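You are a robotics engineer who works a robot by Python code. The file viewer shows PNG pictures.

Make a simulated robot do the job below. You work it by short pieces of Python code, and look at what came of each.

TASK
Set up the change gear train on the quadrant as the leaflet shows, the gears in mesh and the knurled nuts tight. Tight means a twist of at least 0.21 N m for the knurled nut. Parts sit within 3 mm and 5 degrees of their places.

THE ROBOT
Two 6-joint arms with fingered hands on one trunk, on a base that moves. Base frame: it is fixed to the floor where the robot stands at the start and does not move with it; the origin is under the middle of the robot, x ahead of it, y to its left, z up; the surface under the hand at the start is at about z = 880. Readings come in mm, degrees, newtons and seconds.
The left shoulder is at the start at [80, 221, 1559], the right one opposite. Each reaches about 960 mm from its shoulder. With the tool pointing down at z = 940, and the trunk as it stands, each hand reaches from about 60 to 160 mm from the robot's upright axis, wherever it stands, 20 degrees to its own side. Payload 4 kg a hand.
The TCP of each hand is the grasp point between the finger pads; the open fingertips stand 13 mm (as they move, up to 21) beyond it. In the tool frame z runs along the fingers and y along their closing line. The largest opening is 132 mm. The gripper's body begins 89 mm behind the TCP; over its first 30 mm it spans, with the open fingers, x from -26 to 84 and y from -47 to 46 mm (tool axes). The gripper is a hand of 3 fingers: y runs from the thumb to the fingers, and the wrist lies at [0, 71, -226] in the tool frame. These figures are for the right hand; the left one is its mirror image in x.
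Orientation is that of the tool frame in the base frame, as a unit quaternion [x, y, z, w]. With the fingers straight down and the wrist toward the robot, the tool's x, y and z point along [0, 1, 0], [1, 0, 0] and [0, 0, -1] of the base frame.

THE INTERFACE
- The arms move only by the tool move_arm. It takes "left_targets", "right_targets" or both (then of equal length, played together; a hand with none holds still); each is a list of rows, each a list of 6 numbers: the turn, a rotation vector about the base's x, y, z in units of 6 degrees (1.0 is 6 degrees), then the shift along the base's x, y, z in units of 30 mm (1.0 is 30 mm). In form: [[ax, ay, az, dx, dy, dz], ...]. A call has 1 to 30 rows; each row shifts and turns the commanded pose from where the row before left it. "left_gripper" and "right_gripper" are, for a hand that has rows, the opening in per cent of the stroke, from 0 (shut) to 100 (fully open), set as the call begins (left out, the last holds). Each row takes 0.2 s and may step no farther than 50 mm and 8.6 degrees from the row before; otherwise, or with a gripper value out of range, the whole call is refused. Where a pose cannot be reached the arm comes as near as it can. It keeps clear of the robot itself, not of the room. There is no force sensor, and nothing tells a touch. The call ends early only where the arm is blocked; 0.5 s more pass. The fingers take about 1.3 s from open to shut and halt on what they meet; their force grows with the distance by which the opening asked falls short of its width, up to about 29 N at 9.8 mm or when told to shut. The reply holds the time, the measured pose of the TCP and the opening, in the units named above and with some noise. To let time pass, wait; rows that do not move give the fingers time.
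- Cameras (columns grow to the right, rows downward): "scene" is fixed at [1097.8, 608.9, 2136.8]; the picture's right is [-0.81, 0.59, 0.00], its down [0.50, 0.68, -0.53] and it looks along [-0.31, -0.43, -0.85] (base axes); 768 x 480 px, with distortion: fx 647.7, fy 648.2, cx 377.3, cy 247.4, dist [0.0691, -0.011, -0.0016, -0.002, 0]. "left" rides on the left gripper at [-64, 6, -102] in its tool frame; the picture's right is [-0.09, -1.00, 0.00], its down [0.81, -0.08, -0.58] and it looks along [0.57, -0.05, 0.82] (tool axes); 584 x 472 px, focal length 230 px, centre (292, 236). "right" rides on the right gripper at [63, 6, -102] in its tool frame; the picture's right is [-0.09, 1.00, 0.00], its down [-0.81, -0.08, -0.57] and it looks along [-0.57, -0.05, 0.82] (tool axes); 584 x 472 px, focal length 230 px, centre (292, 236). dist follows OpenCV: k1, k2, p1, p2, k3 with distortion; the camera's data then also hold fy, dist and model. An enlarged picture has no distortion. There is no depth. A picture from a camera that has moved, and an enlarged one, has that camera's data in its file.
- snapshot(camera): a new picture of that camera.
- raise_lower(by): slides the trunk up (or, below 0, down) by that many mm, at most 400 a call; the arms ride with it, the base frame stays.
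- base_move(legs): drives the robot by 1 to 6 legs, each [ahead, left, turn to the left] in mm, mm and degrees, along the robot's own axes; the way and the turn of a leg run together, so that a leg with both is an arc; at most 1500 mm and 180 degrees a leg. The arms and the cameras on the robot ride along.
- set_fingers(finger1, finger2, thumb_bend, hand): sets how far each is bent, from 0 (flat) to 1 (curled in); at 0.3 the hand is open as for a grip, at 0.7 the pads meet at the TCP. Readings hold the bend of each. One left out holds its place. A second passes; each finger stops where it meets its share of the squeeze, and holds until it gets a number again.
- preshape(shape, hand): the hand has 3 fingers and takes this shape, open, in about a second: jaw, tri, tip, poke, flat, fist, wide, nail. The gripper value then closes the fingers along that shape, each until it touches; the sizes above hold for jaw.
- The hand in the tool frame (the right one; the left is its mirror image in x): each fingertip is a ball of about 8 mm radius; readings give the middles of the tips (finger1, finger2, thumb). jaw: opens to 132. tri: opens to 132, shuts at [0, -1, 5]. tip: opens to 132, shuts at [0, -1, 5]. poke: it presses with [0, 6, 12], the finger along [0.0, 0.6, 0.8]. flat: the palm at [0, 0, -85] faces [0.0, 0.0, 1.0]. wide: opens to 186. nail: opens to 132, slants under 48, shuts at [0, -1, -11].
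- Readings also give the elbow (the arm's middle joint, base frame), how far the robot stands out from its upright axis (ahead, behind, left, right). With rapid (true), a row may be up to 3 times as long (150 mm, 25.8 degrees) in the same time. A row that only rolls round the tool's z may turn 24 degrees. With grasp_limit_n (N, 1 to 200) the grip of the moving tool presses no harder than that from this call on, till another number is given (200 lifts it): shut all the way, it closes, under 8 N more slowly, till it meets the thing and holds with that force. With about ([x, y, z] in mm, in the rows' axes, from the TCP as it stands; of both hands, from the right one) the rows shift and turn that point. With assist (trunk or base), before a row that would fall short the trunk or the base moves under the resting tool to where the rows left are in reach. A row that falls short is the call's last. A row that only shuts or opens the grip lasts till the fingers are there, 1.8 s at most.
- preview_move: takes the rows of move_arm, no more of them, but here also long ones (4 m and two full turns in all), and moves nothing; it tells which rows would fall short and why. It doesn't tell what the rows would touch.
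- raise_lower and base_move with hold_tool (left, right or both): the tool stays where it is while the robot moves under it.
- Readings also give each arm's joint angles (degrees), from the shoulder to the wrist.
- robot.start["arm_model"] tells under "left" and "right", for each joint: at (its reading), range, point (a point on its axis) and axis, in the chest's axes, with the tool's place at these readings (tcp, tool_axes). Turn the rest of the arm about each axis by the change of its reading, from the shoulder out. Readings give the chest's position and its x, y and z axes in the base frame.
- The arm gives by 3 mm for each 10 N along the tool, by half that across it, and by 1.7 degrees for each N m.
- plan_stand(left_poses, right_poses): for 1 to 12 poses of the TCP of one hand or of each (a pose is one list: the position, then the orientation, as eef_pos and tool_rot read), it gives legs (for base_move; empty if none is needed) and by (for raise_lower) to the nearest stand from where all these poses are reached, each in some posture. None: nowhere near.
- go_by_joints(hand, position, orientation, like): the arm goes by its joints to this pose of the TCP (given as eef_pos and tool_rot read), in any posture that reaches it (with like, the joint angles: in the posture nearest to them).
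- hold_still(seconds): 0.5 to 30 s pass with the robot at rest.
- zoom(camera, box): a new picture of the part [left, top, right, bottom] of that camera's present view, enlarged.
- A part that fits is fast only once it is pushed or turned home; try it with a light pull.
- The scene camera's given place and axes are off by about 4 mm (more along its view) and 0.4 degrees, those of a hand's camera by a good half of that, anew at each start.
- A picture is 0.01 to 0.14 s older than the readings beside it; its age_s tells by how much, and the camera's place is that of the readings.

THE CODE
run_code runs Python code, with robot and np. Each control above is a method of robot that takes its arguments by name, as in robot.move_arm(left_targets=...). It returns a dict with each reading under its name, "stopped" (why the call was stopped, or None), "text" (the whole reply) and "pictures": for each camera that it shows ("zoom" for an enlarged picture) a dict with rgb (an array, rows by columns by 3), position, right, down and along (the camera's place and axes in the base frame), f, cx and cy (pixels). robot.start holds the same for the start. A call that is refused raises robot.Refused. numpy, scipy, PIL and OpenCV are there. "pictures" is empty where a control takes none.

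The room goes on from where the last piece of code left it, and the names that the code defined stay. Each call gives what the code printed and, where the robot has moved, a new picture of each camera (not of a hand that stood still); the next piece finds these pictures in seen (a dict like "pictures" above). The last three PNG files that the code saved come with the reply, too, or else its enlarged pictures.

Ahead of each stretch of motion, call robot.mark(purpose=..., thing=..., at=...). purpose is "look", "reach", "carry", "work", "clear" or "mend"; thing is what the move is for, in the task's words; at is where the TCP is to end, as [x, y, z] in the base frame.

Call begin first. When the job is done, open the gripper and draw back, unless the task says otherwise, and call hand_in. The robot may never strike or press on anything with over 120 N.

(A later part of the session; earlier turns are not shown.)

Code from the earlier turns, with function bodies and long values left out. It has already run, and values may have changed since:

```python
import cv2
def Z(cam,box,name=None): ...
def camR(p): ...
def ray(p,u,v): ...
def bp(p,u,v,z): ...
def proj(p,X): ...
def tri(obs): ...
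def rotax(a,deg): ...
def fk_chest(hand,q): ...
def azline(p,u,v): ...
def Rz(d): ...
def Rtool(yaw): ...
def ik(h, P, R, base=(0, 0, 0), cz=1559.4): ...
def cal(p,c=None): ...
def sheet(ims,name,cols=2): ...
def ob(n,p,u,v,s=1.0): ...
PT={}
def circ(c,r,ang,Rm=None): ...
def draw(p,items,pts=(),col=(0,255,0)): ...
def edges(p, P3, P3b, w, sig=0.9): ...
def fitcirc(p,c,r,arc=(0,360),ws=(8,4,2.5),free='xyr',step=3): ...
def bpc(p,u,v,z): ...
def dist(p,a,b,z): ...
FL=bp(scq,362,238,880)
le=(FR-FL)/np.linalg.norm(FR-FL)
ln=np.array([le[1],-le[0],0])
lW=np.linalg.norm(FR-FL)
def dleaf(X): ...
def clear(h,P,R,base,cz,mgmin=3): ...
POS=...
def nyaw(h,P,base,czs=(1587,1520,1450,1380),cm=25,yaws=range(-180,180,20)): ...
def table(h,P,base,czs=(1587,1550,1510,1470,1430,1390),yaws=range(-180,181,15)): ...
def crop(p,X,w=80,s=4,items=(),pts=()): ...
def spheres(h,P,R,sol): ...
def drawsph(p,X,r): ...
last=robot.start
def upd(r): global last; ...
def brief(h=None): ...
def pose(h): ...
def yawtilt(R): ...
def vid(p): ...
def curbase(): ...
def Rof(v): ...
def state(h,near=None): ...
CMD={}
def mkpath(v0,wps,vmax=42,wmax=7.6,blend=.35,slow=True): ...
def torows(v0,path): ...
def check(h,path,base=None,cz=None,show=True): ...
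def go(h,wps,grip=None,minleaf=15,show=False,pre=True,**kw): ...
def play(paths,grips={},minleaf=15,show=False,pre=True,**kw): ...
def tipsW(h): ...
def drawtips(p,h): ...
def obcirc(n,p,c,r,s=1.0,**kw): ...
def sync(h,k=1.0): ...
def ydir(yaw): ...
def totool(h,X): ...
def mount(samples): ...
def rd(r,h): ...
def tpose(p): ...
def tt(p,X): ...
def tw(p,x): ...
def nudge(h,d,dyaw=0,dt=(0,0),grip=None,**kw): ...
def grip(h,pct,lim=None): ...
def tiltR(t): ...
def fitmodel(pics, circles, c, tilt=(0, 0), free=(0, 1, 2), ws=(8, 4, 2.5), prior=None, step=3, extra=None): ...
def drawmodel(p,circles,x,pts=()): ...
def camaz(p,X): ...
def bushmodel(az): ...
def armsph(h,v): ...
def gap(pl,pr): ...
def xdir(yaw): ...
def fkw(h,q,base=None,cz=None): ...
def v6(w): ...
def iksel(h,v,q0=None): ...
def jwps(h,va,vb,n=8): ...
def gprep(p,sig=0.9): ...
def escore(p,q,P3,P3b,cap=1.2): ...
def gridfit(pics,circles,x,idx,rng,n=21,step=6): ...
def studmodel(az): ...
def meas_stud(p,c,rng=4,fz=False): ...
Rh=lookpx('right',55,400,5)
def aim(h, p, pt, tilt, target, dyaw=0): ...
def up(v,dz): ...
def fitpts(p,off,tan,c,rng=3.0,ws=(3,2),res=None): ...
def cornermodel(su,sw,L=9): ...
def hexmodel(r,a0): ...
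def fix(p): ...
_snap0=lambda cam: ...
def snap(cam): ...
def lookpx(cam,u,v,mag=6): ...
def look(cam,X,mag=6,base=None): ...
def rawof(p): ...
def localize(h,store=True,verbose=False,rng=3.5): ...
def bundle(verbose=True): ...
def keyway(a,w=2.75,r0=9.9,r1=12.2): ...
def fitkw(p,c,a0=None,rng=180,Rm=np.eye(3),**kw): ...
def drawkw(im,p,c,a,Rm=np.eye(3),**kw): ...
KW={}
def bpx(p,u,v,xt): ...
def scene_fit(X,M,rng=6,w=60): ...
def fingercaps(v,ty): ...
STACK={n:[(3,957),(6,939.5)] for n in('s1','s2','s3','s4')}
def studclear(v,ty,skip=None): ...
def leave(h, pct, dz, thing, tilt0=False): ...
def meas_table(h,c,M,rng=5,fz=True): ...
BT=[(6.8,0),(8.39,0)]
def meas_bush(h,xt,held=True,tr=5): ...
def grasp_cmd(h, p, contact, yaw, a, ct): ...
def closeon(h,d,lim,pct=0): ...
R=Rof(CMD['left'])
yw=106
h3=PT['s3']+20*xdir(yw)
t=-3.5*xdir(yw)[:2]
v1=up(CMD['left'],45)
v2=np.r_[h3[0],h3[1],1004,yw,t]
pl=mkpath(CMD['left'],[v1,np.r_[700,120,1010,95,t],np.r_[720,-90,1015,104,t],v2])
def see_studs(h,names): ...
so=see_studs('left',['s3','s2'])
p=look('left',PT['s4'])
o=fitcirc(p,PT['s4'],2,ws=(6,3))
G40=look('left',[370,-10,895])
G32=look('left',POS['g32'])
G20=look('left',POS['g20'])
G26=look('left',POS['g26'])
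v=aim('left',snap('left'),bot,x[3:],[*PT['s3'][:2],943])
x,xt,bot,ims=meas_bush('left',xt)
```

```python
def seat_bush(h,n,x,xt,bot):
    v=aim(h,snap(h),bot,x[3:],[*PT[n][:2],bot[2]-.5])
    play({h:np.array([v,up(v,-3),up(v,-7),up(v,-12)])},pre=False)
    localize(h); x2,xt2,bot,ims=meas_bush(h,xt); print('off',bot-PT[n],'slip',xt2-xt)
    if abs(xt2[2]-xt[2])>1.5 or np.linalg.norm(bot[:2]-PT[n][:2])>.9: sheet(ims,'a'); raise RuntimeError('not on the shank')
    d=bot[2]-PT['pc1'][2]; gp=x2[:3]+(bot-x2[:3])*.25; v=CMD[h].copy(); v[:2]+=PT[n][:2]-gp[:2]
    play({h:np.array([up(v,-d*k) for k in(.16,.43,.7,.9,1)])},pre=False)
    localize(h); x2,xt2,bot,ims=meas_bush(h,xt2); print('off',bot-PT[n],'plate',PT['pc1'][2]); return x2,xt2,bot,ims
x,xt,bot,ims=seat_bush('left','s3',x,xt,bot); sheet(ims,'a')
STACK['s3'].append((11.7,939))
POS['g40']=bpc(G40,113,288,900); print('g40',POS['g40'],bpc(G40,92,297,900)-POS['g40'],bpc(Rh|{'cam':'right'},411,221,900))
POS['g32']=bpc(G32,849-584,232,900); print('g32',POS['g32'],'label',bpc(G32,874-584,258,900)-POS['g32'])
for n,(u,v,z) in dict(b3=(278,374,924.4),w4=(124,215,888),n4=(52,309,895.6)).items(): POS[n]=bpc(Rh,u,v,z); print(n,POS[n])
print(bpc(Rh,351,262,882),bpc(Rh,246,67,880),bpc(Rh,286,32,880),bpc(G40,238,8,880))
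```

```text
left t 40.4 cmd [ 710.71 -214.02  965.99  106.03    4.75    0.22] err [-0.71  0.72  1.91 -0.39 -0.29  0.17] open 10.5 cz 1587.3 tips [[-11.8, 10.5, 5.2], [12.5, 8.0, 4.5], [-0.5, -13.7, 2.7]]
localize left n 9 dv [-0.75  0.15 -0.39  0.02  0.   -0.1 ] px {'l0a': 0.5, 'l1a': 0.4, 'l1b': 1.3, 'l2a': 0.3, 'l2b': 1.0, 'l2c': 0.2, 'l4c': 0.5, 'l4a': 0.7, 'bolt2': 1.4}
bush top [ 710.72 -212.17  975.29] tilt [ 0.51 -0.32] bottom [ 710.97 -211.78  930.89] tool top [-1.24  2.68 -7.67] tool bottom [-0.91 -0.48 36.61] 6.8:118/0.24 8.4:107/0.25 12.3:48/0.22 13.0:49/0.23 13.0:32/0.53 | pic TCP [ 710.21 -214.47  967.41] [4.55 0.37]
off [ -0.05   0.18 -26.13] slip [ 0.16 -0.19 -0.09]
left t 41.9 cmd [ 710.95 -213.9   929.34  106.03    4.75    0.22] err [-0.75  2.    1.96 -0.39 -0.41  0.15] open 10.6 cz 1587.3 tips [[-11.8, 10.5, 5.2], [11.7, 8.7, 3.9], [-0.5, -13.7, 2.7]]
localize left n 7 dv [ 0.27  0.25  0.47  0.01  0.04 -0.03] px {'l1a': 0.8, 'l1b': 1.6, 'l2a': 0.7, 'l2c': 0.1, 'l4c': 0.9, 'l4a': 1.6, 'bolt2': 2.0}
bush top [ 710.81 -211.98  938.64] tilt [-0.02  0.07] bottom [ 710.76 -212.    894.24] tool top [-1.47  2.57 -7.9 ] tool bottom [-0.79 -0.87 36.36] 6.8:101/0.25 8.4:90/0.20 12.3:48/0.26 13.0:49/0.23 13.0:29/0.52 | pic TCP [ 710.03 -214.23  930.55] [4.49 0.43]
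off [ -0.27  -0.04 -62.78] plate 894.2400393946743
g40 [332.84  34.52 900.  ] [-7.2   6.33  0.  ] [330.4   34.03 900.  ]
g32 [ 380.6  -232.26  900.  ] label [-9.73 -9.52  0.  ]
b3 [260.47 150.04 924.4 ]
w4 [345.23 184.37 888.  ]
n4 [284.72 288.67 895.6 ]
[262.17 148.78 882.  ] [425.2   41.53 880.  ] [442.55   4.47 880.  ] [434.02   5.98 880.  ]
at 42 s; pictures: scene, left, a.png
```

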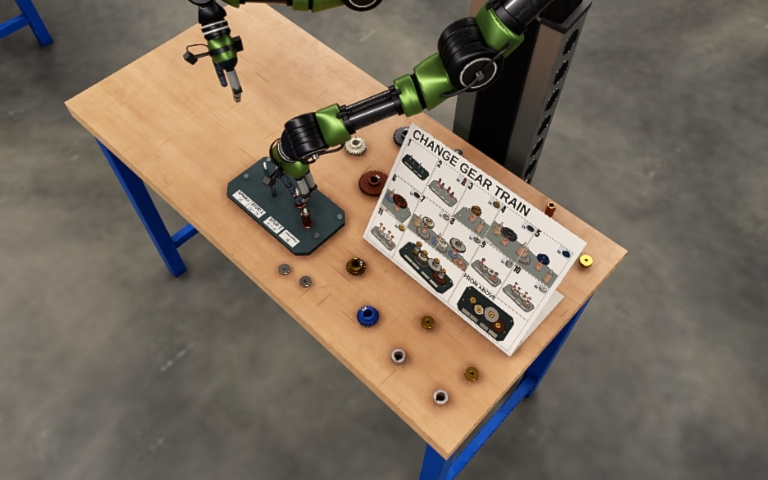

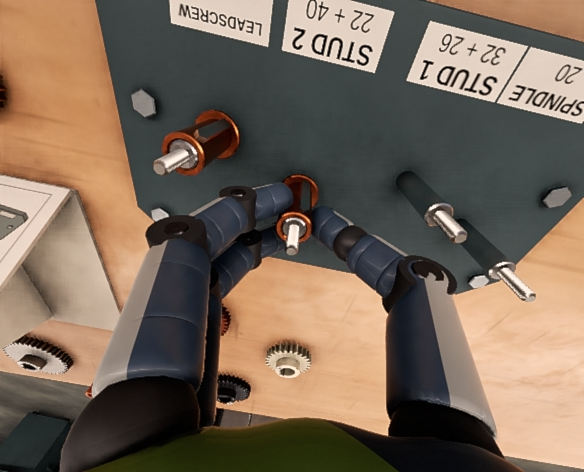

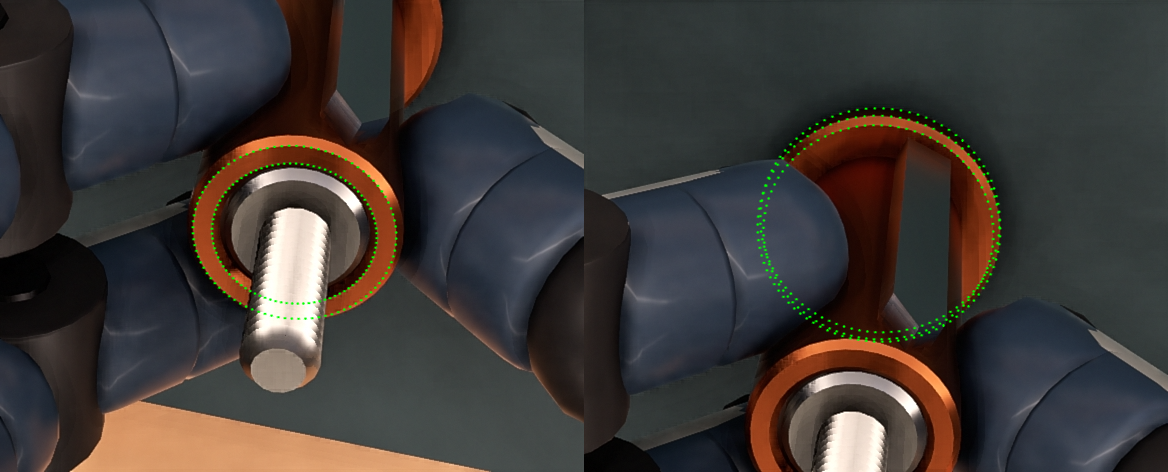

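```python
a=lookpx('left',70,375,4); b=lookpx('right',50,385,4); c_=lookpx('right',200,350,4); d_=lookpx('left',250,375,4)
sheet([a,b,c_,d_],'a')
```

```text
at 42 s; pictures: a.png
```

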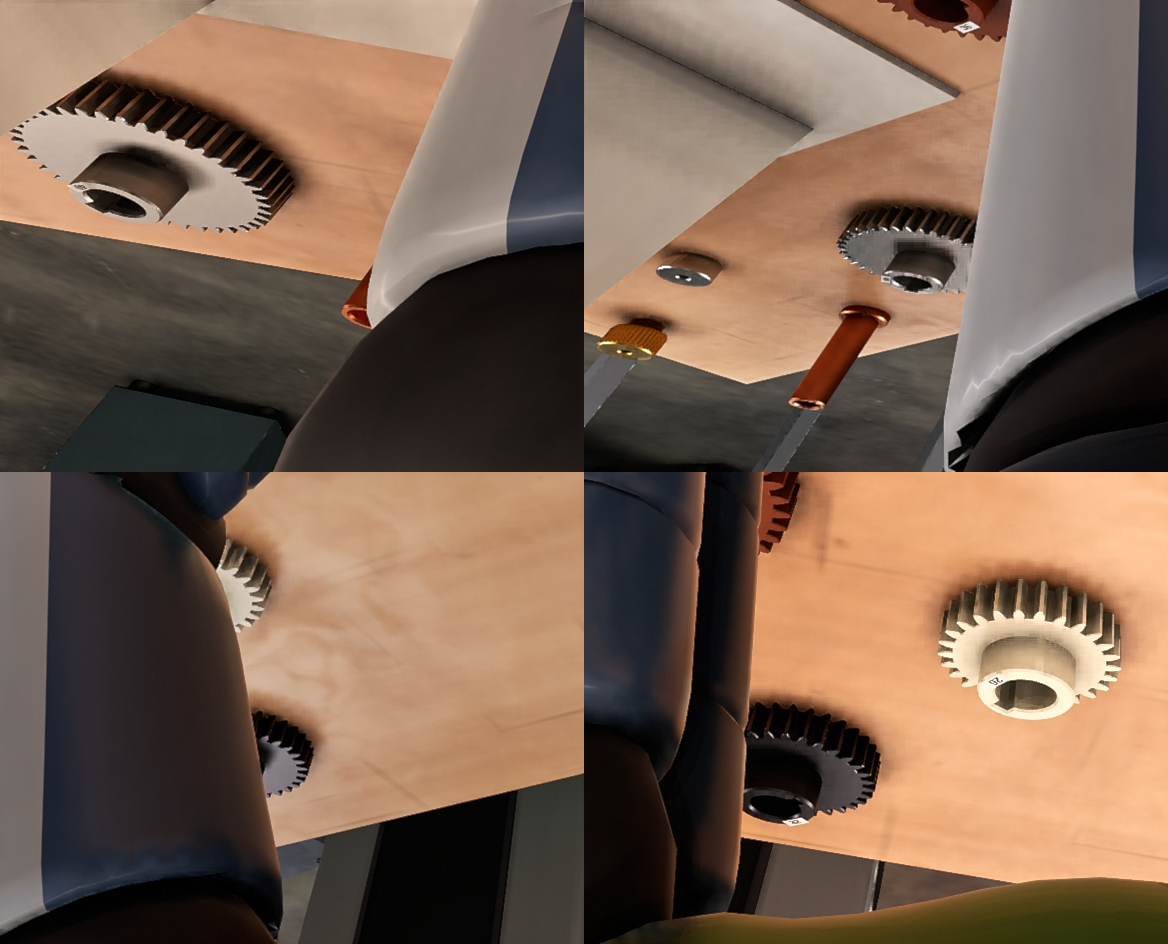

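```python
POS['b2']=np.array([260.5,149.5,924.4]); POS['n3']=POS.pop('n4'); POS['b3']=bpc(a,364,316,924.4); print(POS['b3'])
B,cz=curbase()
for k in('b3','b2'): print(k);table('right',POS[k]+[0,0,-5],B,(1587,)); table('right',POS[k]+[0,0,40],B,(1587,))
for pk_ in [(720,230,1080,125),(790,230,1110,125),(780,300,1130,125),(720,330,1130,125)]:
    print(pk_,[gap([v6(pk_)],[v6(r)]) for r in[(260,150,919,15),(260,150,980,-30),(290,-35,990,-30),(699,-1,950,-120),(333,35,960,-100)]],check('left',[v6(pk_)],show=False)[0][1:])
```

```text
[366.5  -68.82 924.4 ]
b3
   yaw  -180 -165 -150 -135 -120 -105  -90  -75  -60  -45  -30  -15    0   15   30   45   60   75   90  105  120  135  150  165  180
   1587    85   88   91   95   94    .   69   51   33   15    0  -10  -16  -17    .    .    .    .    .    .    .   81   85   83   85
   yaw  -180 -165 -150 -135 -120 -105  -90  -75  -60  -45  -30  -15    0   15   30   45   60   75   90  105  120  135  150  165  180
   1587    81   81   81   81   72    .   56   54   45   29   16    8    4    .    .    .    .    .    .    .    .    .   81   81   81
b2
   yaw  -180 -165 -150 -135 -120 -105  -90  -75  -60  -45  -30  -15    0   15   30   45   60   75   90  105  120  135  150  165  180
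   1587    67   65   64   65   67   70    .   77   80   77   63   53   48   47   51    .    .    .    .    .    .    .   78   71   67
   yaw  -180 -165 -150 -135 -120 -105  -90  -75  -60  -45  -30  -15    0   15   30   45   60   75   90  105  120  135  150  165  180
   1587    66   64   63   64   66   69    .   77   80   82   73   63   58   57   61   69   80   95   92   89   85   80   75   69   66
(720, 230, 1080, 125) [[-2], [-39], [94], [142], [76]] (array([  9.5 ,  28.67,   0.  ,  72.6 ,  39.5 , -92.19, 104.93]), np.float64(22.8080431204487), np.float64(59.49732333230935))
(790, 230, 1110, 125) [[74], [37], [124], [177], [120]] (array([  6.78,  41.36,   0.  ,  55.79,  39.07, -87.31, 104.4 ]), np.float64(27.693264918528726), np.float64(104.51520280079498))
(780, 300, 1130, 125) [[99], [61], [157], [239], [153]] (array([ 12.92,  46.26,   0.  ,  50.12,  39.89, -90.59,  99.21]), np.float64(24.412231974134286), np.float64(129.3747016832845))
(720, 330, 1130, 125) [[50], [29], [143], [251], [131]] (array([ 18.11,  38.51,   0.  ,  64.22,  40.77, -98.75,  99.42]), np.float64(16.254421037057654), np.float64(94.93323310487997))
at 42 s; pictures: none, as the robot has not moved
```

```python
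leave('left',17,52,'bush',True)
a2=look('left',[366,-69,900]); a3=look('left',[400,-110,890],3); sheet([a2,a3],'a')
vp=v6((790,260,1120,120))
pl=mkpath(CMD['left'],[(730,-120,1040,108),vp],wmax=8.4); o=check('left',pl,show=False); print([(round(m),round(c)) for v,q,m,c in o])
vr=v6((385,-130,985,-85))
pr=mkpath(CMD['right'],jwps('right',CMD['right'],vr),wmax=8.4); check('right',pr); print(gap(pl,pr))
print(robot.preview_move(right_targets=torows(CMD['right'],pr))['text'])
```

```text
left t 43.7 cmd [ 710.95 -213.9   981.34  106.03    0.      0.  ] err [-2.45 -0.2   1.96 -0.29  0.11  0.02] open 21.3 cz 1587.3 tips [[-11.3, 20.0, 4.6], [11.9, 19.3, 5.3], [-0.8, -19.9, 3.9]]
[(50, 44), (45, 46), (40, 48), (36, 49), (34, 49), (31, 51), (29, 55), (27, 58), (26, 64), (25, 73), (24, 83), (24, 97), (24, 117), (24, 126)]
[ 690. -499.  996. -100.   -1.    0.] ([42.0, 8.0, 89.0, 39.0, -106.0, 81.0], 'margin 9 leaf 295')
[ 689. -460.  990.  -99.   -2.    1.] ([36.0, 5.0, 91.0, 38.0, -103.0, 85.0], 'margin 12 leaf 286')
[ 684. -421.  984.  -98.   -3.    2.] ([31.0, 3.0, 93.0, 38.0, -100.0, 89.0], 'margin 15 leaf 280')
[ 675. -382.  979.  -97.   -4.    2.] ([25.0, 1.0, 95.0, 37.0, -97.0, 92.0], 'margin 18 leaf 269')
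[ 662. -345.  975.  -97.   -4.    2.] ([19.0, -2.0, 97.0, 36.0, -94.0, 96.0], 'margin 21 leaf 228')
[ 646. -310.  971.  -96.   -5.    2.] ([13.0, -4.0, 100.0, 35.0, -91.0, 100.0], 'margin 24 leaf 188')
[ 625. -276.  969.  -95.   -6.    2.] ([7.0, -7.0, 102.0, 34.0, -88.0, 104.0], 'margin 27 leaf 148')
[ 601. -245.  967.  -94.   -6.    1.] ([1.0, -10.0, 104.0, 33.0, -84.0, 108.0], 'margin 31 leaf 109')
[ 573. -217.  966.  -93.   -6.    1.] ([-6.0, -12.0, 106.0, 32.0, -81.0, 113.0], 'margin 34 leaf 75')
[ 543. -191.  967.  -92.   -5.    0.] ([-12.0, -15.0, 109.0, 31.0, -77.0, 117.0], 'margin 38 leaf 48')
[ 509. -170.  968.  -91.   -5.    0.] ([-19.0, -18.0, 111.0, 30.0, -73.0, 122.0], 'margin 36 leaf 31')
[ 474. -153.  971.  -89.   -4.   -0.] ([-26.0, -21.0, 114.0, 29.0, -69.0, 126.0], 'margin 33 leaf 25')
[ 437. -140.  976.  -87.   -2.   -0.] ([-34.0, -24.0, 117.0, 27.0, -65.0, 131.0], 'margin 30 leaf 36')
[ 398. -133.  983.  -86.   -1.   -0.] ([-42.0, -27.0, 119.0, 26.0, -61.0, 136.0], 'margin 28 leaf 43')
[ 385. -130.  985.  -85.    0.    0.] ([-44.0, -29.0, 120.0, 25.0, -60.0, 138.0], 'margin 27 leaf 49')
[176, 171, 172, 179, 186, 197, 214, 237, 268, 261, 251, 253, 262, 262, 260]
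every row is in reach
right fingertips at the last pose, as now bent (base frame): [[396.0, -159.0, 981.0], [372.0, -161.0, 981.0], [379.0, -101.0, 982.0]]
at 44 s; pictures: scene, left, a.png
```

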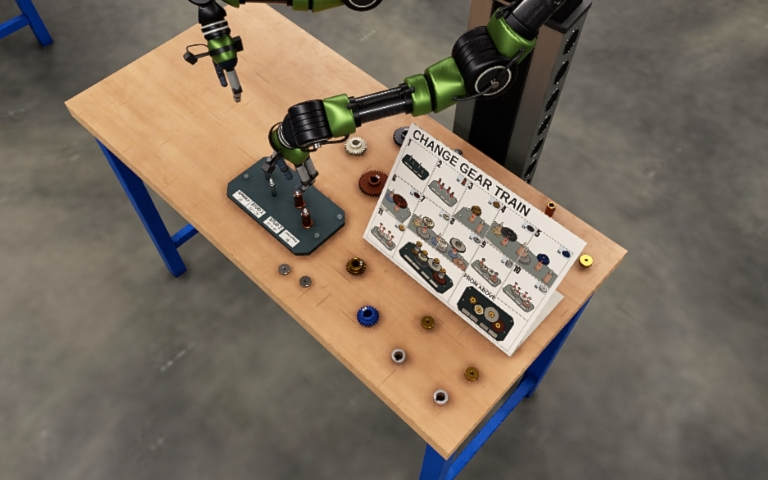

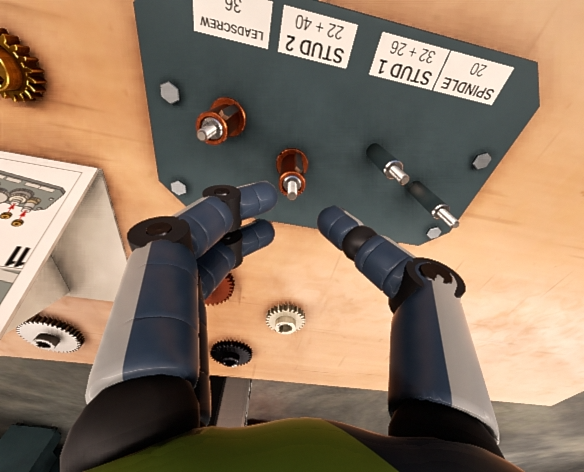

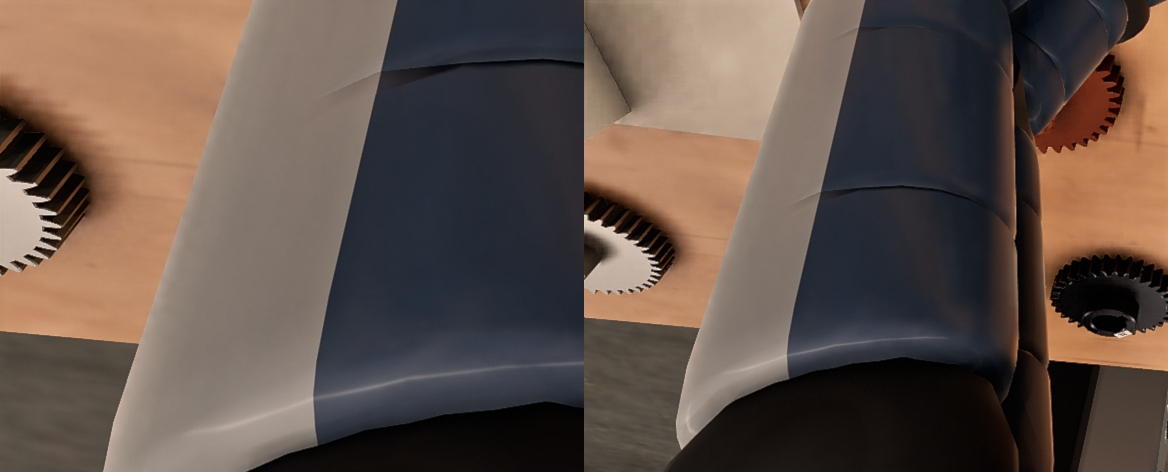

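```python
vr=v6((378,-135,980,-85))
pr=mkpath(CMD['right'],[(520,-290,965,-100,-4,0),vr],wmax=8.4); o=check('right',pr,show=False); print([(round(m),round(c)) for v,q,m,c in o]); print(gap(pl,pr))
robot.mark(purpose='reach',thing='bush',at=[366,-69,919])
play({'left':pl,'right':pr},{'left':36})
```

```text
[(8, 295), (10, 290), (13, 290), (16, 267), (21, 229), (26, 193), (31, 160), (30, 132), (28, 106), (27, 86), (26, 74), (27, 61), (27, 59)]
[182, 190, 205, 226, 250, 272, 298, 286, 272, 261, 256, 249, 258, 266]
left t 48.1 cmd [ 790.  260. 1120.  120.    0.    0.] err [-0.1  -2.2   5.2  -0.2  -0.17  0.19] open 47.1 cz 1586.6 tips [[-11.6, 32.2, 5.6], [12.0, 31.8, 6.3], [0.4, -32.9, 3.5]]
right t 48.1 cmd [ 378. -135.  980.  -85.    0.    0.] err [-2.8  -1.2   0.5  -0.07  0.23 -0.1 ] open 42.4 cz 1586.6 tips [[11.6, 28.9, 5.2], [-12.2, 29.2, 5.0], [0.1, -30.1, 4.3]]
at 48 s; pictures: scene, right, left
```

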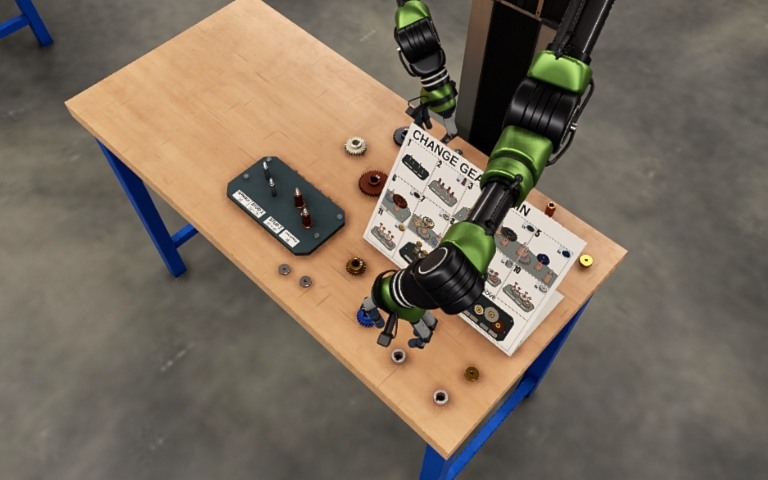

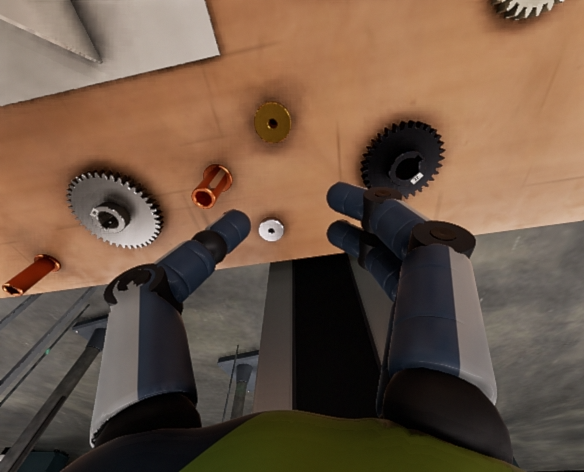

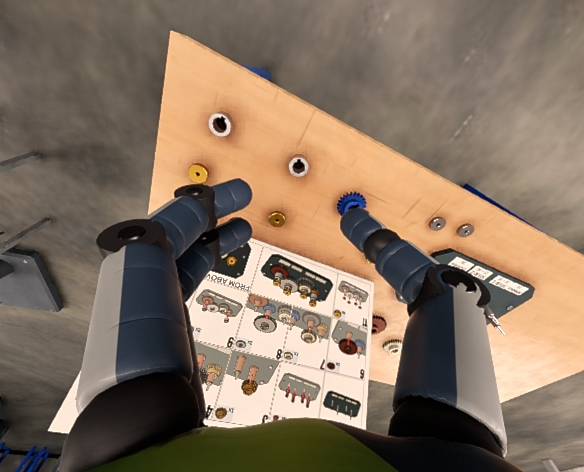

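```python
b=snap('right')
def keyedges(a,zlo=-38,zhi=-6):
    u=Rz(a)@[1.,0,0]; v=Rz(a)@[0,1.,0]; o=[];t=[]
    for z in np.linspace(zlo,zhi,12):
        for s in(-1,1): o.append(u*11.35+v*2.4*s+[0,0,z]); t.append([0,0,1.])
    for k in np.linspace(.1,.9,5):
        for s in(-1,1): o.append(u*11.35+v*2.4*s*k+[0,0,-1.3-3.4*k]); t.append(v*2.4*s/4.16+[0,0,-3.4/4.16])
    for r in np.linspace(9.3,11.2,4): o.append(u*r+[0,0,-1.3]); t.append(u)
    return np.array(o),np.array(t)
def fitkey(p,c,a0,rng=30,zlo=-38):
    q=cal(p); S=lambda a:(lambda o,t:escore(p,q,c+o,c+o+.1*t,2.5))(*keyedges(a,zlo))
    A=np.arange(-rng,rng,.5)+a0; s=np.array([S(a) for a in A]); return A[s.argmax()],s.max()/np.median(s)
def drawkey(im,p,c,a,zlo=-38):
    for u,v in proj(cal(p),c+keyedges(a,zlo)[0]): cv2.circle(im,(int(u*16),int(v*16)),14,(0,255,255),-1,cv2.LINE_AA,4)
    return im
ims=[]
c=bpc(b,204,198,924.4); p=look('right',c-[0,0,18]); y=gridfit(p,BT,c,(0,1),4,33); y,inf=fitmodel(p,BT,y[:3],free=(0,1),ws=(4,2.5)); POS['b3']=y[:3]; a,qq=fitkey(p,y[:3],10,60); print('b3',y[:3],inf,a,qq); ims.append(drawkey(drawmodel(p,BT,y),p,y[:3],a)); KEY={'b3':a}
for n,(u,v,z,M) in dict(n4=(272,124,895.6,[(13.45,0),(3.3,-.5)]),w3=(271,230,888.3,[(12.55,0),(3.3,-.5)]),g32=(408,166,900,[(9.85,0),(13.9,0)]),g40=(110,219,900,[(9.85,0),(13.9,0)])).items():
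    c=bpc(b,u,v,z); p=look('right',c); y=gridfit(p,M,c,(0,1),4,33); y,inf=fitmodel(p,M,y[:3],free=(0,1),ws=(4,2.5)); print(n,y[:3],inf); POS[n]=y[:3]; ims.append(drawmodel(p,M,y))
    if n=='w3': ob('w3',rawof(p),*proj(cal(p),y[:3]),1.5)
    if n[0]=='g': globals()['R'+n]=p
pb2=look('right',POS['b2']-[0,0,20]); ims.append(draw(pb2,[(POS['b2'],9)]))
sheet(ims,'a',3)
print('foot corner',bpc(b,219,54,883),'gusset',bpc(b,101,62,883))
```

```text
b3 [361.01 -69.67 924.4 ] 6.8:119/0.21 8.4:111/0.24 -41.5 7.813814130066487
n4 [ 408.6  -123.25  895.6 ] 13.4:89/0.91 3.3:120/0.52
w3 [ 306.88 -116.14  888.3 ] 12.6:98/0.32 3.3:104/0.41
g32 [ 374.87 -232.41  900.  ] 9.8:102/0.45 13.9:102/0.29
g40 [327.31  35.61 900.  ] 9.8:108/0.44 13.9:106/0.28
foot corner [450.66 -87.68 883.  ] gusset [446.57  -3.92 883.  ]
at 48 s; pictures: a.png
```

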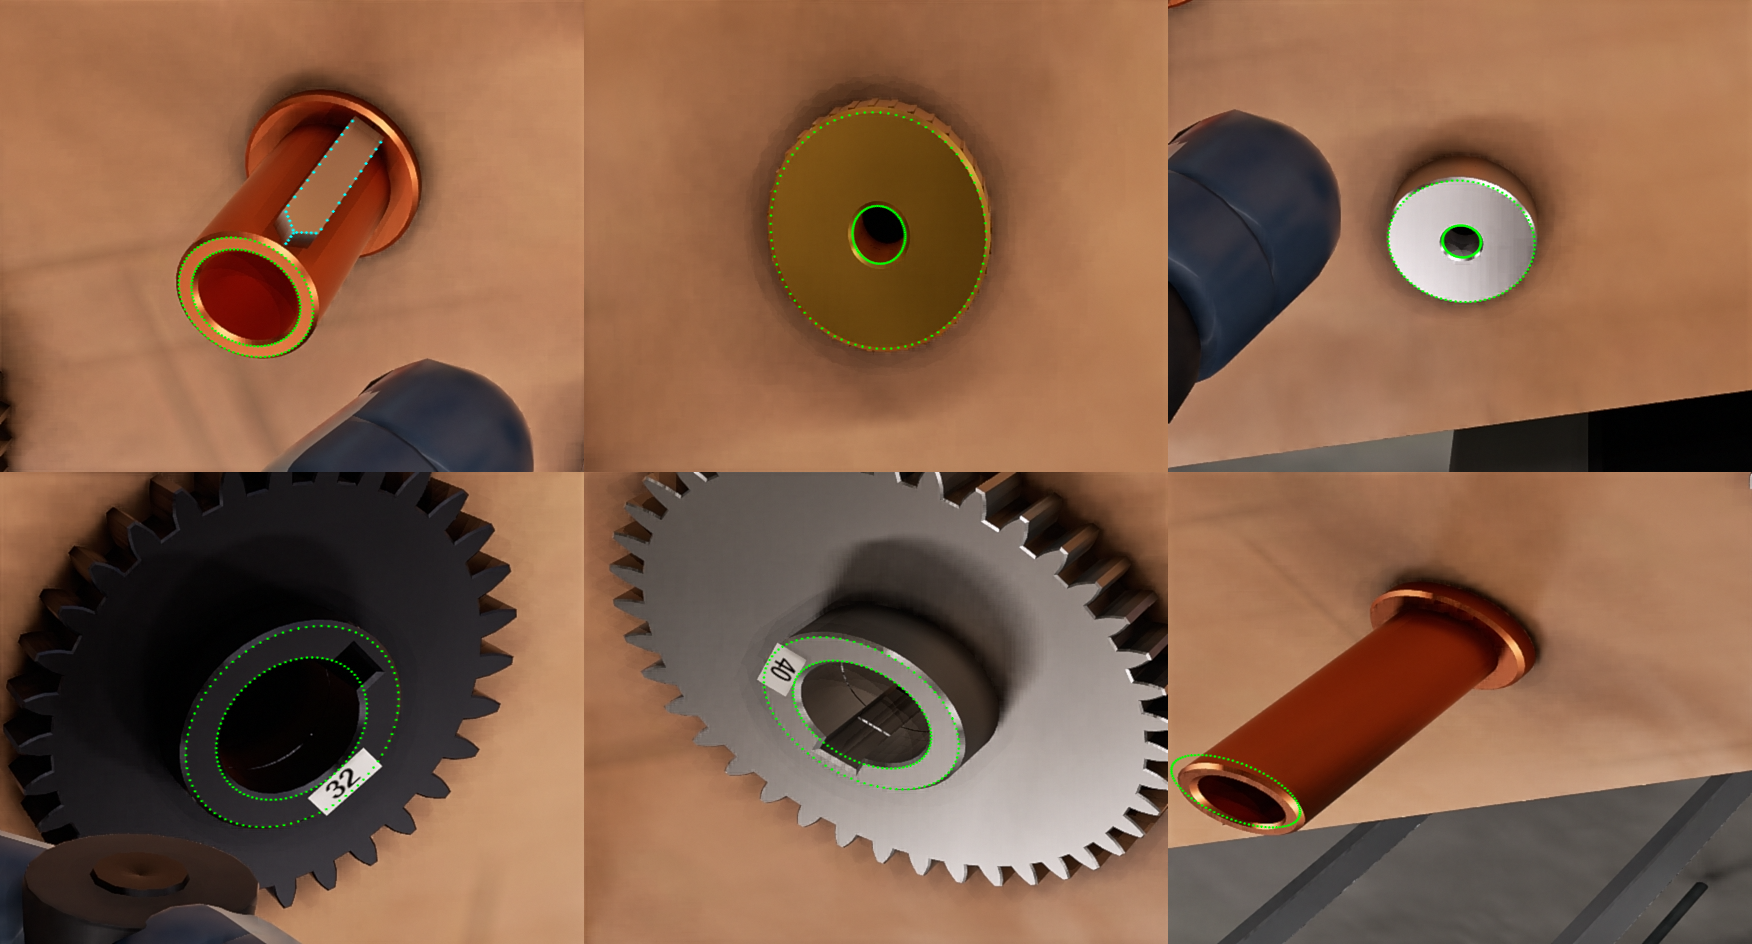

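```python
KW['g32']=fitkw(Rg32,POS['g32'],-45,30,w=3.3,r0=10,r1=12.5)[0]; KW['g40']=fitkw(Rg40,POS['g40'],150,35,w=3.3,r0=10,r1=12.5)[0]; print(KW)
TRI=np.array([[0,880.],[-196,880.],[-152,1142.]])
def dleaf(X):
    X=np.atleast_2d(X); d=X-FL; a=d@le; Q=np.c_[d@ln,X[:,2]]; D=[];sg=[]
    for i in range(3):
        A,B=TRI[i],TRI[(i+1)%3]; e=B-A; t=np.clip((Q-A)@e/(e@e),0,1); D.append(np.linalg.norm(Q-A-t[:,None]*e,axis=1)); sg.append(e[0]*(Q-A)[:,1]-e[1]*(Q-A)[:,0])
    d2=np.min(D,0); d2[np.all(np.array(sg)<0,0)]=0
    return np.hypot(d2,np.maximum(np.maximum(-a,a-lW),0))
yw=-55; t=-3.5*xdir(yw)[:2]; vh=np.r_[0,0,0,yw,t]; vh[:3]=POS['b3']-[0,0,11]-Rof(vh)@[0,2,4.6]+[1.5,.5,0]
for dz in(32,15,0):
    X,r=armsph('right',up(vh,dz)); c=dleaf(X)-r; print(dz,c.round(0)[-9:])
go('right',[up(vh,32)],show=True)
y,p,im=meas_table('right',POS['b3'],BT); print(fitkey(p,y[:3],-41,20,-20)); sheet([im],'a')
```

```text
{'sp1': np.float64(35.19999999999999), 'sp2': np.float64(-2.0999999999999943), 'g36': -74, 'g20': np.float64(-126.0), 'g22': 0, 'g26': 153, 'g32': np.float64(-36.80000000000001), 'g40': np.float64(136.60000000000002)}
32 [107.  42.  66.  67.  24.  57. 100.  63.  89.]
15 [104.  38.  64.  64.  21.  54.  98.  60.  86.]
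0 [103.  35.  61.  62.  19.  51.  95.  58.  83.]
[ 376. -127.  977.  -82.   -0.   -0.] ([-47.0, -28.0, 119.0, 26.0, -59.0, 136.0], 'margin 28 leaf 28')
[ 373. -114.  970.  -76.   -1.   -1.] ([-48.0, -26.0, 116.0, 28.0, -62.0, 132.0], 'margin 31 leaf 19')
[ 369. -100.  964.  -69.   -1.   -1.] ([-50.0, -23.0, 114.0, 29.0, -65.0, 128.0], 'margin 33 leaf 20')
[366. -86. 958. -63.  -2.  -1.] ([-51.0, -20.0, 111.0, 30.0, -67.0, 124.0], 'margin 36 leaf 21')
[362. -72. 952. -57.  -3.  -2.] ([-53.0, -17.0, 108.0, 31.0, -70.0, 120.0], 'margin 39 leaf 23')
[361. -67. 950. -55.  -3.  -2.] ([-53.0, -16.0, 106.0, 32.0, -71.0, 118.0], 'margin 41 leaf 24')
right t 49.8 cmd [361.2  -67.3  949.87 -55.    -2.87  -2.01] err [-3.4  -2.    0.23 -0.05 -0.1  -0.01] open 42.4 cz 1586.6 tips [[11.6, 28.9, 5.2], [-12.2, 29.2, 5.0], [0.1, -30.1, 4.3]]
part [361.83 -70.27 926.03] 6.8:118/0.22 8.4:78/0.23 tool [ 2.59  2.5  26.64] picTCP [357.41 -68.24 952.47]
(np.float64(-42.0), np.float64(2.1146555111989542))
at 50 s; pictures: scene, right, a.png
```

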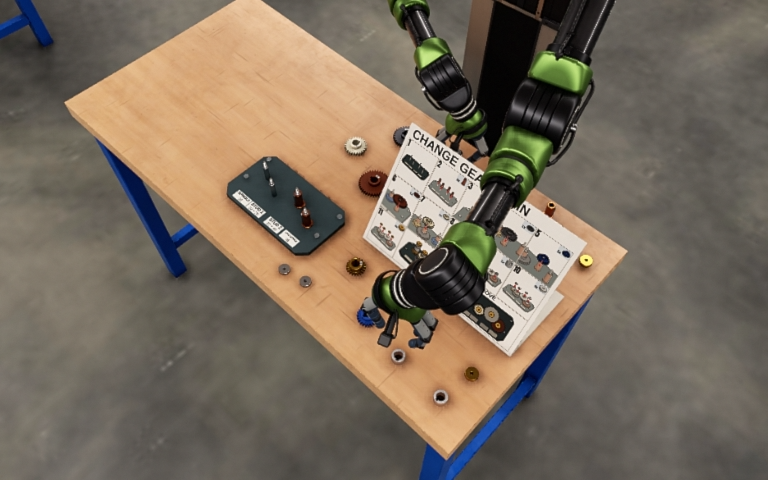

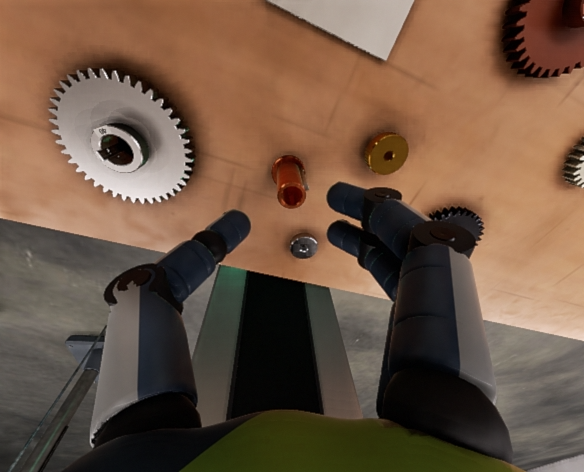

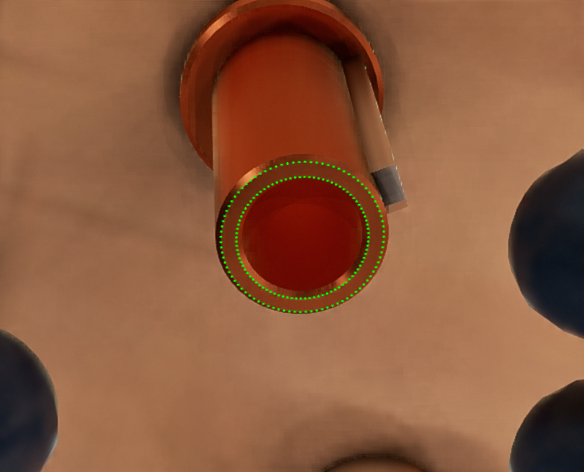

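```python
ob('b3',rawof(p),*proj(cal(p),y[:3]),1.0)
for n,M in dict(n4=[(13.45,0),(3.3,-.5)],w3=[(12.55,0),(3.3,-.5)]).items():
    pp=look('right',POS[n]); yy=gridfit(pp,M,POS[n],(0,1),4,33); yy,inf=fitmodel(pp,M,yy[:3],free=(0,1),ws=(4,2.5)); print(n,yy[:3],inf)
    if n=='w3': ob('w3',rawof(pp),*proj(cal(pp),yy[:3]),1.5)
v=grasp_cmd('right',p,y[:3]-[0,0,11],-55,3.5,[0,1.8,4.6]); print(v)
go('right',[up(v,14),v],vmax=20)
x,xt,bot,ims=meas_bush('right',[0,2.6,-6.4],held=False)
p3=lookpx('right',292,215,3.5); im=drawsph(p3,[tw(p3,t) for t in last['right_fingertips']],[8,8,8])
pL=lookpx('left',292,215,3.5); imL=drawsph(pL,[tw(pL,t) for t in last['left_fingertips']],[8,8,8])
sheet(ims+[im,imL],'a')
```

```text
n4 [ 409.33 -124.43  895.6 ] 13.4:115/0.24 3.3:87/0.30
w3 [ 306.71 -117.53  888.3 ] 12.6:111/0.25 3.3:115/0.24
[364.42 -67.63 916.91 -55.    -2.87  -2.01]
right t 50.9 cmd [364.42 -67.63 916.91 -55.    -2.87  -2.01] err [-1.72 -0.77  2.49  0.06 -0.06  0.24] open 42.4 cz 1586.6 tips [[11.6, 28.9, 5.2], [-12.2, 29.2, 5.0], [0.1, -30.1, 4.3]]
bush top [361.49 -71.28 925.31] tilt [-0.17  0.14] bottom [361.38 -71.41 880.91] tool top [-1.01  1.77 -5.85] tool bottom [-1.03 -0.95 38.47] 6.8:118/0.23 8.4:103/0.25 12.3:68/0.25 13.0:66/0.25 13.0:42/0.51 | pic TCP [361.5  -69.56 919.36] [-3.04 -1.89]
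at 51 s; pictures: scene, right, a.png
```

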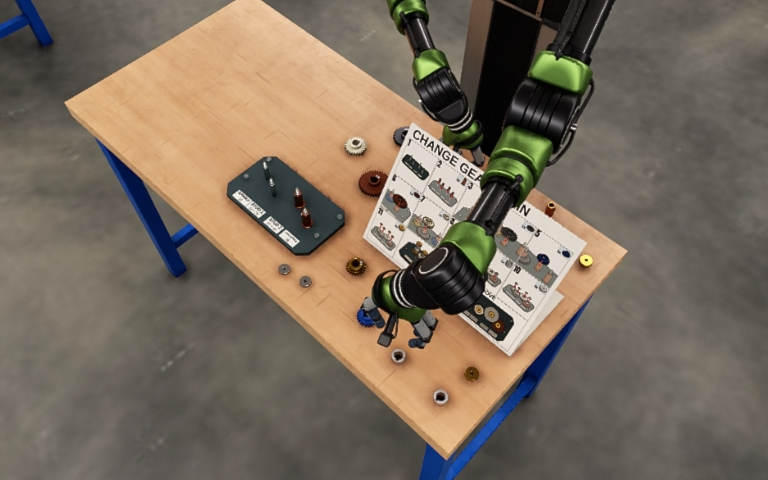

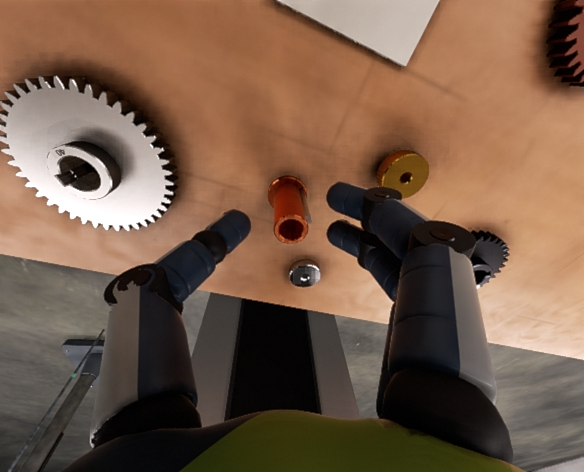

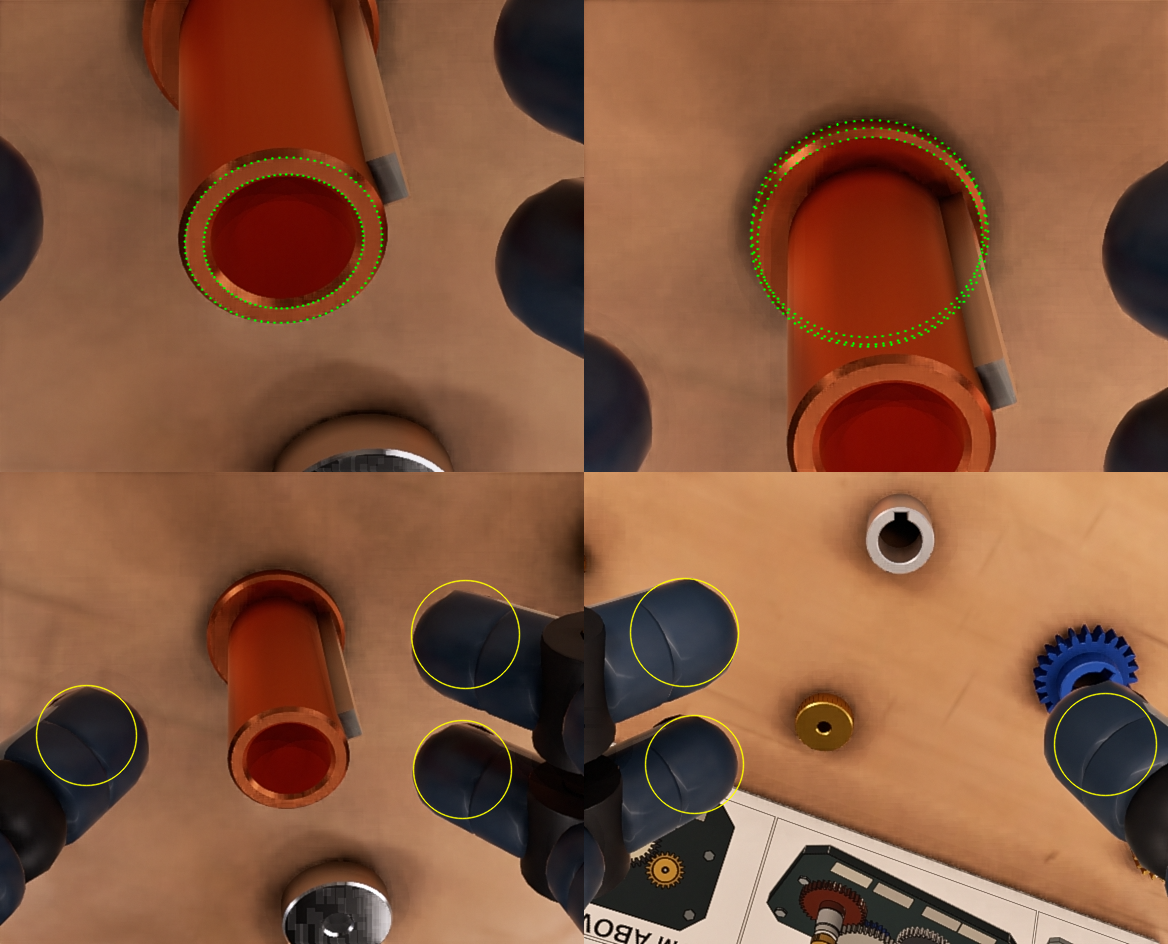

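```python
grip('right',0,12)
x,xt,bot,ims=meas_bush('right',[-1,2.6,-6.4]); sheet(ims,'a')
def TT(yaw,a=3.5): return -a*xdir(yaw)[:2]
yw=-135; h2=PT['s2']+20*xdir(yw)
pl=mkpath(CMD['right'],[up(CMD['right'],45),np.r_[385,-190,985,-85,TT(-85)],np.r_[560,-300,1005,-112,TT(-112)],np.r_[h2[0]-20,h2[1]+5,1008,yw+3,TT(yw)],np.r_[h2[:2],1004,yw,TT(yw)]],wmax=8.4); check('right',pl); print(gap([CMD['left']],pl))
check('right',[np.r_[PT['s2'][:2],z,yw,TT(yw)] for z in(1000,960,931)]);print(studclear(np.r_[PT['s2'][:2]-2*ydir(yw)[:2],931,yw,TT(yw)],19,'s2'))
```

```text
grip t 53.2 10.8 [[11.8, 11.4, 5.2], [-11.8, 10.6, 4.8], [-0.2, -14.3, 2.5]] None
bush top [361.14 -72.25 925.61] tilt [0.63 1.49] bottom [359.98 -71.76 881.23] tool top [-1.91  2.26 -6.03] tool bottom [-2.44 -1.56 38.2 ] 6.8:116/0.23 8.4:111/0.23 12.3:46/0.26 13.0:44/0.26 13.0:34/0.42 | pic TCP [361.61 -69.62 919.45] [-3.03 -1.9 ]
[364. -68. 940. -55.  -3.  -2.] ([-52.0, -16.0, 104.0, 32.0, -70.0, 117.0], 'margin 43 leaf 20')
[368. -89. 966. -60.  -3.  -2.] ([-50.0, -19.0, 112.0, 31.0, -71.0, 122.0], 'margin 35 leaf 22')
[ 374. -123.  972.  -69.   -3.   -1.] ([-47.0, -25.0, 117.0, 29.0, -69.0, 126.0], 'margin 30 leaf 21')
[ 380. -157.  979.  -77.   -3.   -1.] ([-42.0, -30.0, 121.0, 28.0, -66.0, 129.0], 'margin 26 leaf 41')
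[ 398. -191.  985.  -85.   -3.   -0.] ([-33.0, -34.0, 124.0, 28.0, -66.0, 127.0], 'margin 23 leaf 76')
[ 430. -218.  990.  -92.   -3.    0.] ([-20.0, -34.0, 125.0, 31.0, -69.0, 122.0], 'margin 22 leaf 72')
[ 465. -240.  994.  -97.   -3.    0.] ([-9.0, -31.0, 124.0, 32.0, -74.0, 118.0], 'margin 23 leaf 84')
[ 500. -262.  998. -103.   -3.    1.] ([-0.0, -28.0, 123.0, 33.0, -78.0, 116.0], 'margin 24 leaf 111')
[ 537. -282. 1002. -108.   -3.    1.] ([6.0, -23.0, 121.0, 33.0, -80.0, 117.0], 'margin 26 leaf 139')
[ 578. -292. 1005. -114.   -3.    1.] ([9.0, -18.0, 117.0, 32.0, -81.0, 120.0], 'margin 30 leaf 161')
[ 619. -293. 1006. -119.   -3.    2.] ([10.0, -12.0, 113.0, 30.0, -79.0, 124.0], 'margin 34 leaf 180')
[ 661. -288. 1007. -123.   -3.    2.] ([9.0, -6.0, 107.0, 28.0, -77.0, 129.0], 'margin 38 leaf 200')
[ 703. -283. 1007. -128.   -3.    2.] ([9.0, -0.0, 101.0, 26.0, -75.0, 134.0], 'margin 38 leaf 224')
[ 744. -280. 1007. -133.   -2.    2.] ([8.0, 5.0, 94.0, 24.0, -72.0, 138.0], 'margin 34 leaf 224')
[ 758. -284. 1004. -135.   -2.    2.] ([9.0, 7.0, 92.0, 23.0, -70.0, 139.0], 'margin 33 leaf 223')
[208, 213, 242, 272, 302, 328, 352, 377, 398, 393, 391, 390, 389, 388, 388]
[ 744. -269. 1000. -135.   -2.    2.] ([7.0, 5.0, 93.0, 22.0, -69.0, 141.0], 'margin 31 leaf 217')
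[ 744. -269.  960. -135.   -2.    2.] ([7.0, 5.0, 87.0, 23.0, -63.0, 138.0], 'margin 34 leaf 215')
[ 744. -269.  931. -135.   -2.    2.] ([7.0, 6.0, 81.0, 25.0, -58.0, 136.0], 'margin 36 leaf 213')
{'s1': 3.7, 's3': 41.7, 's4': 73.5}
at 53 s; pictures: scene, right, a.png
```

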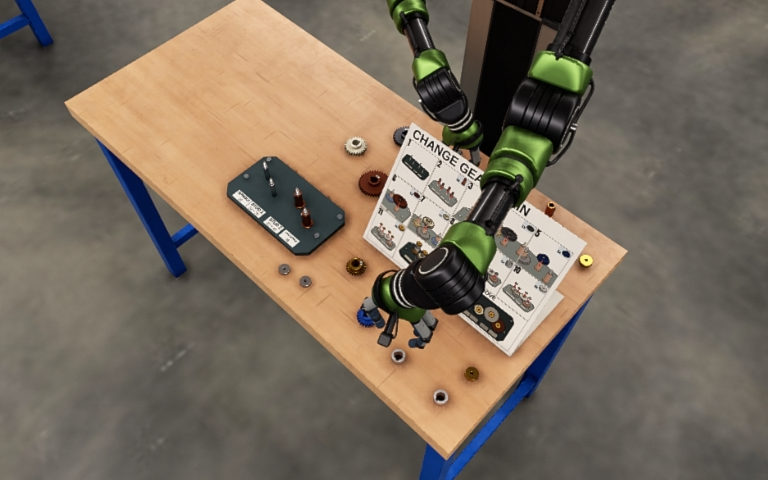

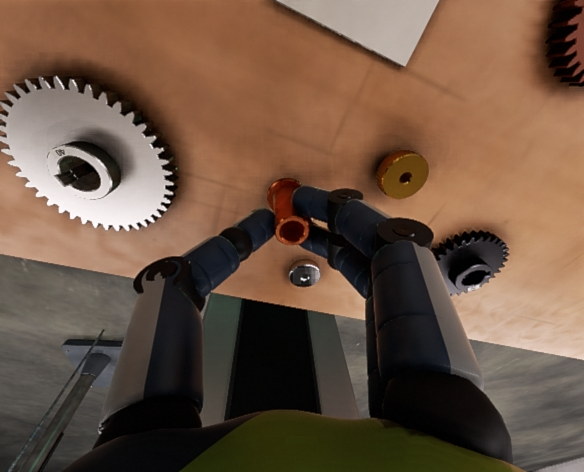

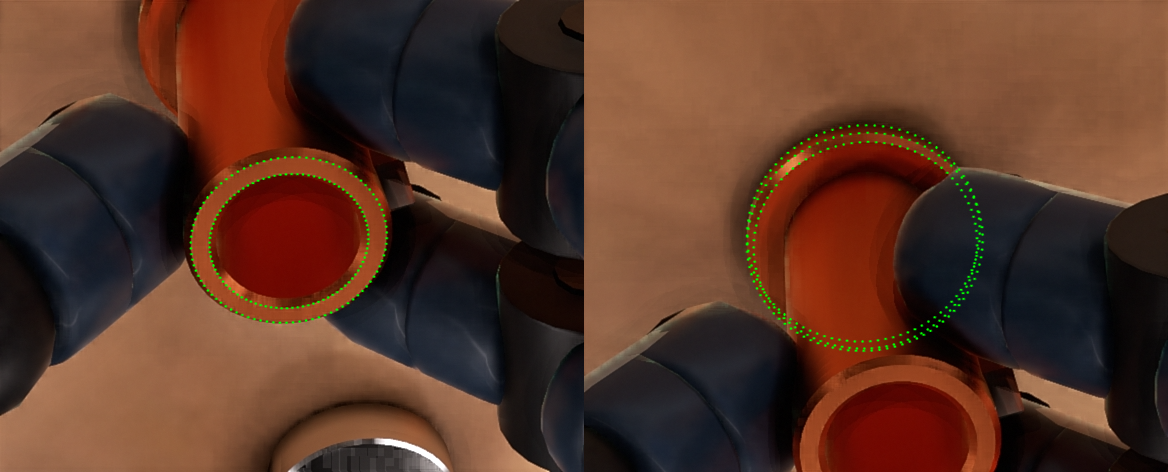

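```python
yw=-143; h2=PT['s2']+21*xdir(yw); print(studclear(np.r_[PT['s2'][:2]-2*ydir(yw)[:2],931,yw,TT(yw)],19,'s2'))
robot.mark(purpose='carry',thing='bush',at=[744,-269,931])
go('right',[up(CMD['right'],45),np.r_[385,-190,985,-85,TT(-85)],np.r_[560,-300,1005,-116,TT(-116)],np.r_[h2[0]-20,h2[1]+2,1007,yw+3,TT(yw)],np.r_[h2[:2],1003,yw,TT(yw)]],wmax=8.4)
localize('right',rng=4.5); x,xt,bot,ims=meas_bush('right',xt)
so=see_studs('right',['s2']); sheet(ims+[so[n][2] for n in so],'a')
```

```text
{'s1': 6.5, 's3': 38.8, 's4': 79.0}
right t 56.9 cmd [ 756.68 -286.18 1003.   -143.     -2.11    2.8 ] err [-1.88 -0.52  2.9  -0.13  0.    0.18] open 11.0 cz 1586.8 tips [[12.5, 9.9, 4.8], [-11.5, 10.0, 4.8], [-0.2, -14.3, 2.5]]
localize right n 8 dv [-0.59 -3.06 -2.34  0.04 -0.03 -0.01] px {'l0a': 0.4, 'l1a': 0.1, 'l1b': 0.2, 'l2a': 0.3, 'l2b': 0.2, 'l2d': 0.1, 'l4d': 0.1, 'bolt': 0.2}
bush top [ 752.38 -288.43 1011.67] tilt [ 2.49 -1.14] bottom [ 753.26 -286.51  967.32] tool top [-1.87  2.28 -6.07] tool bottom [-2.82 -2.28 38.08] 6.8:118/0.17 8.4:109/0.25 12.3:47/0.26 13.0:47/0.25 13.0:33/0.74 | pic TCP [ 755.03 -288.78 1005.47] [-2.04  2.85]
s2 [-1.72  1.41  0.  ] 2.0:33/0.60 6.0:6/0.56 5.4:14/0.60
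at 57 s; pictures: scene, right, a.png
```

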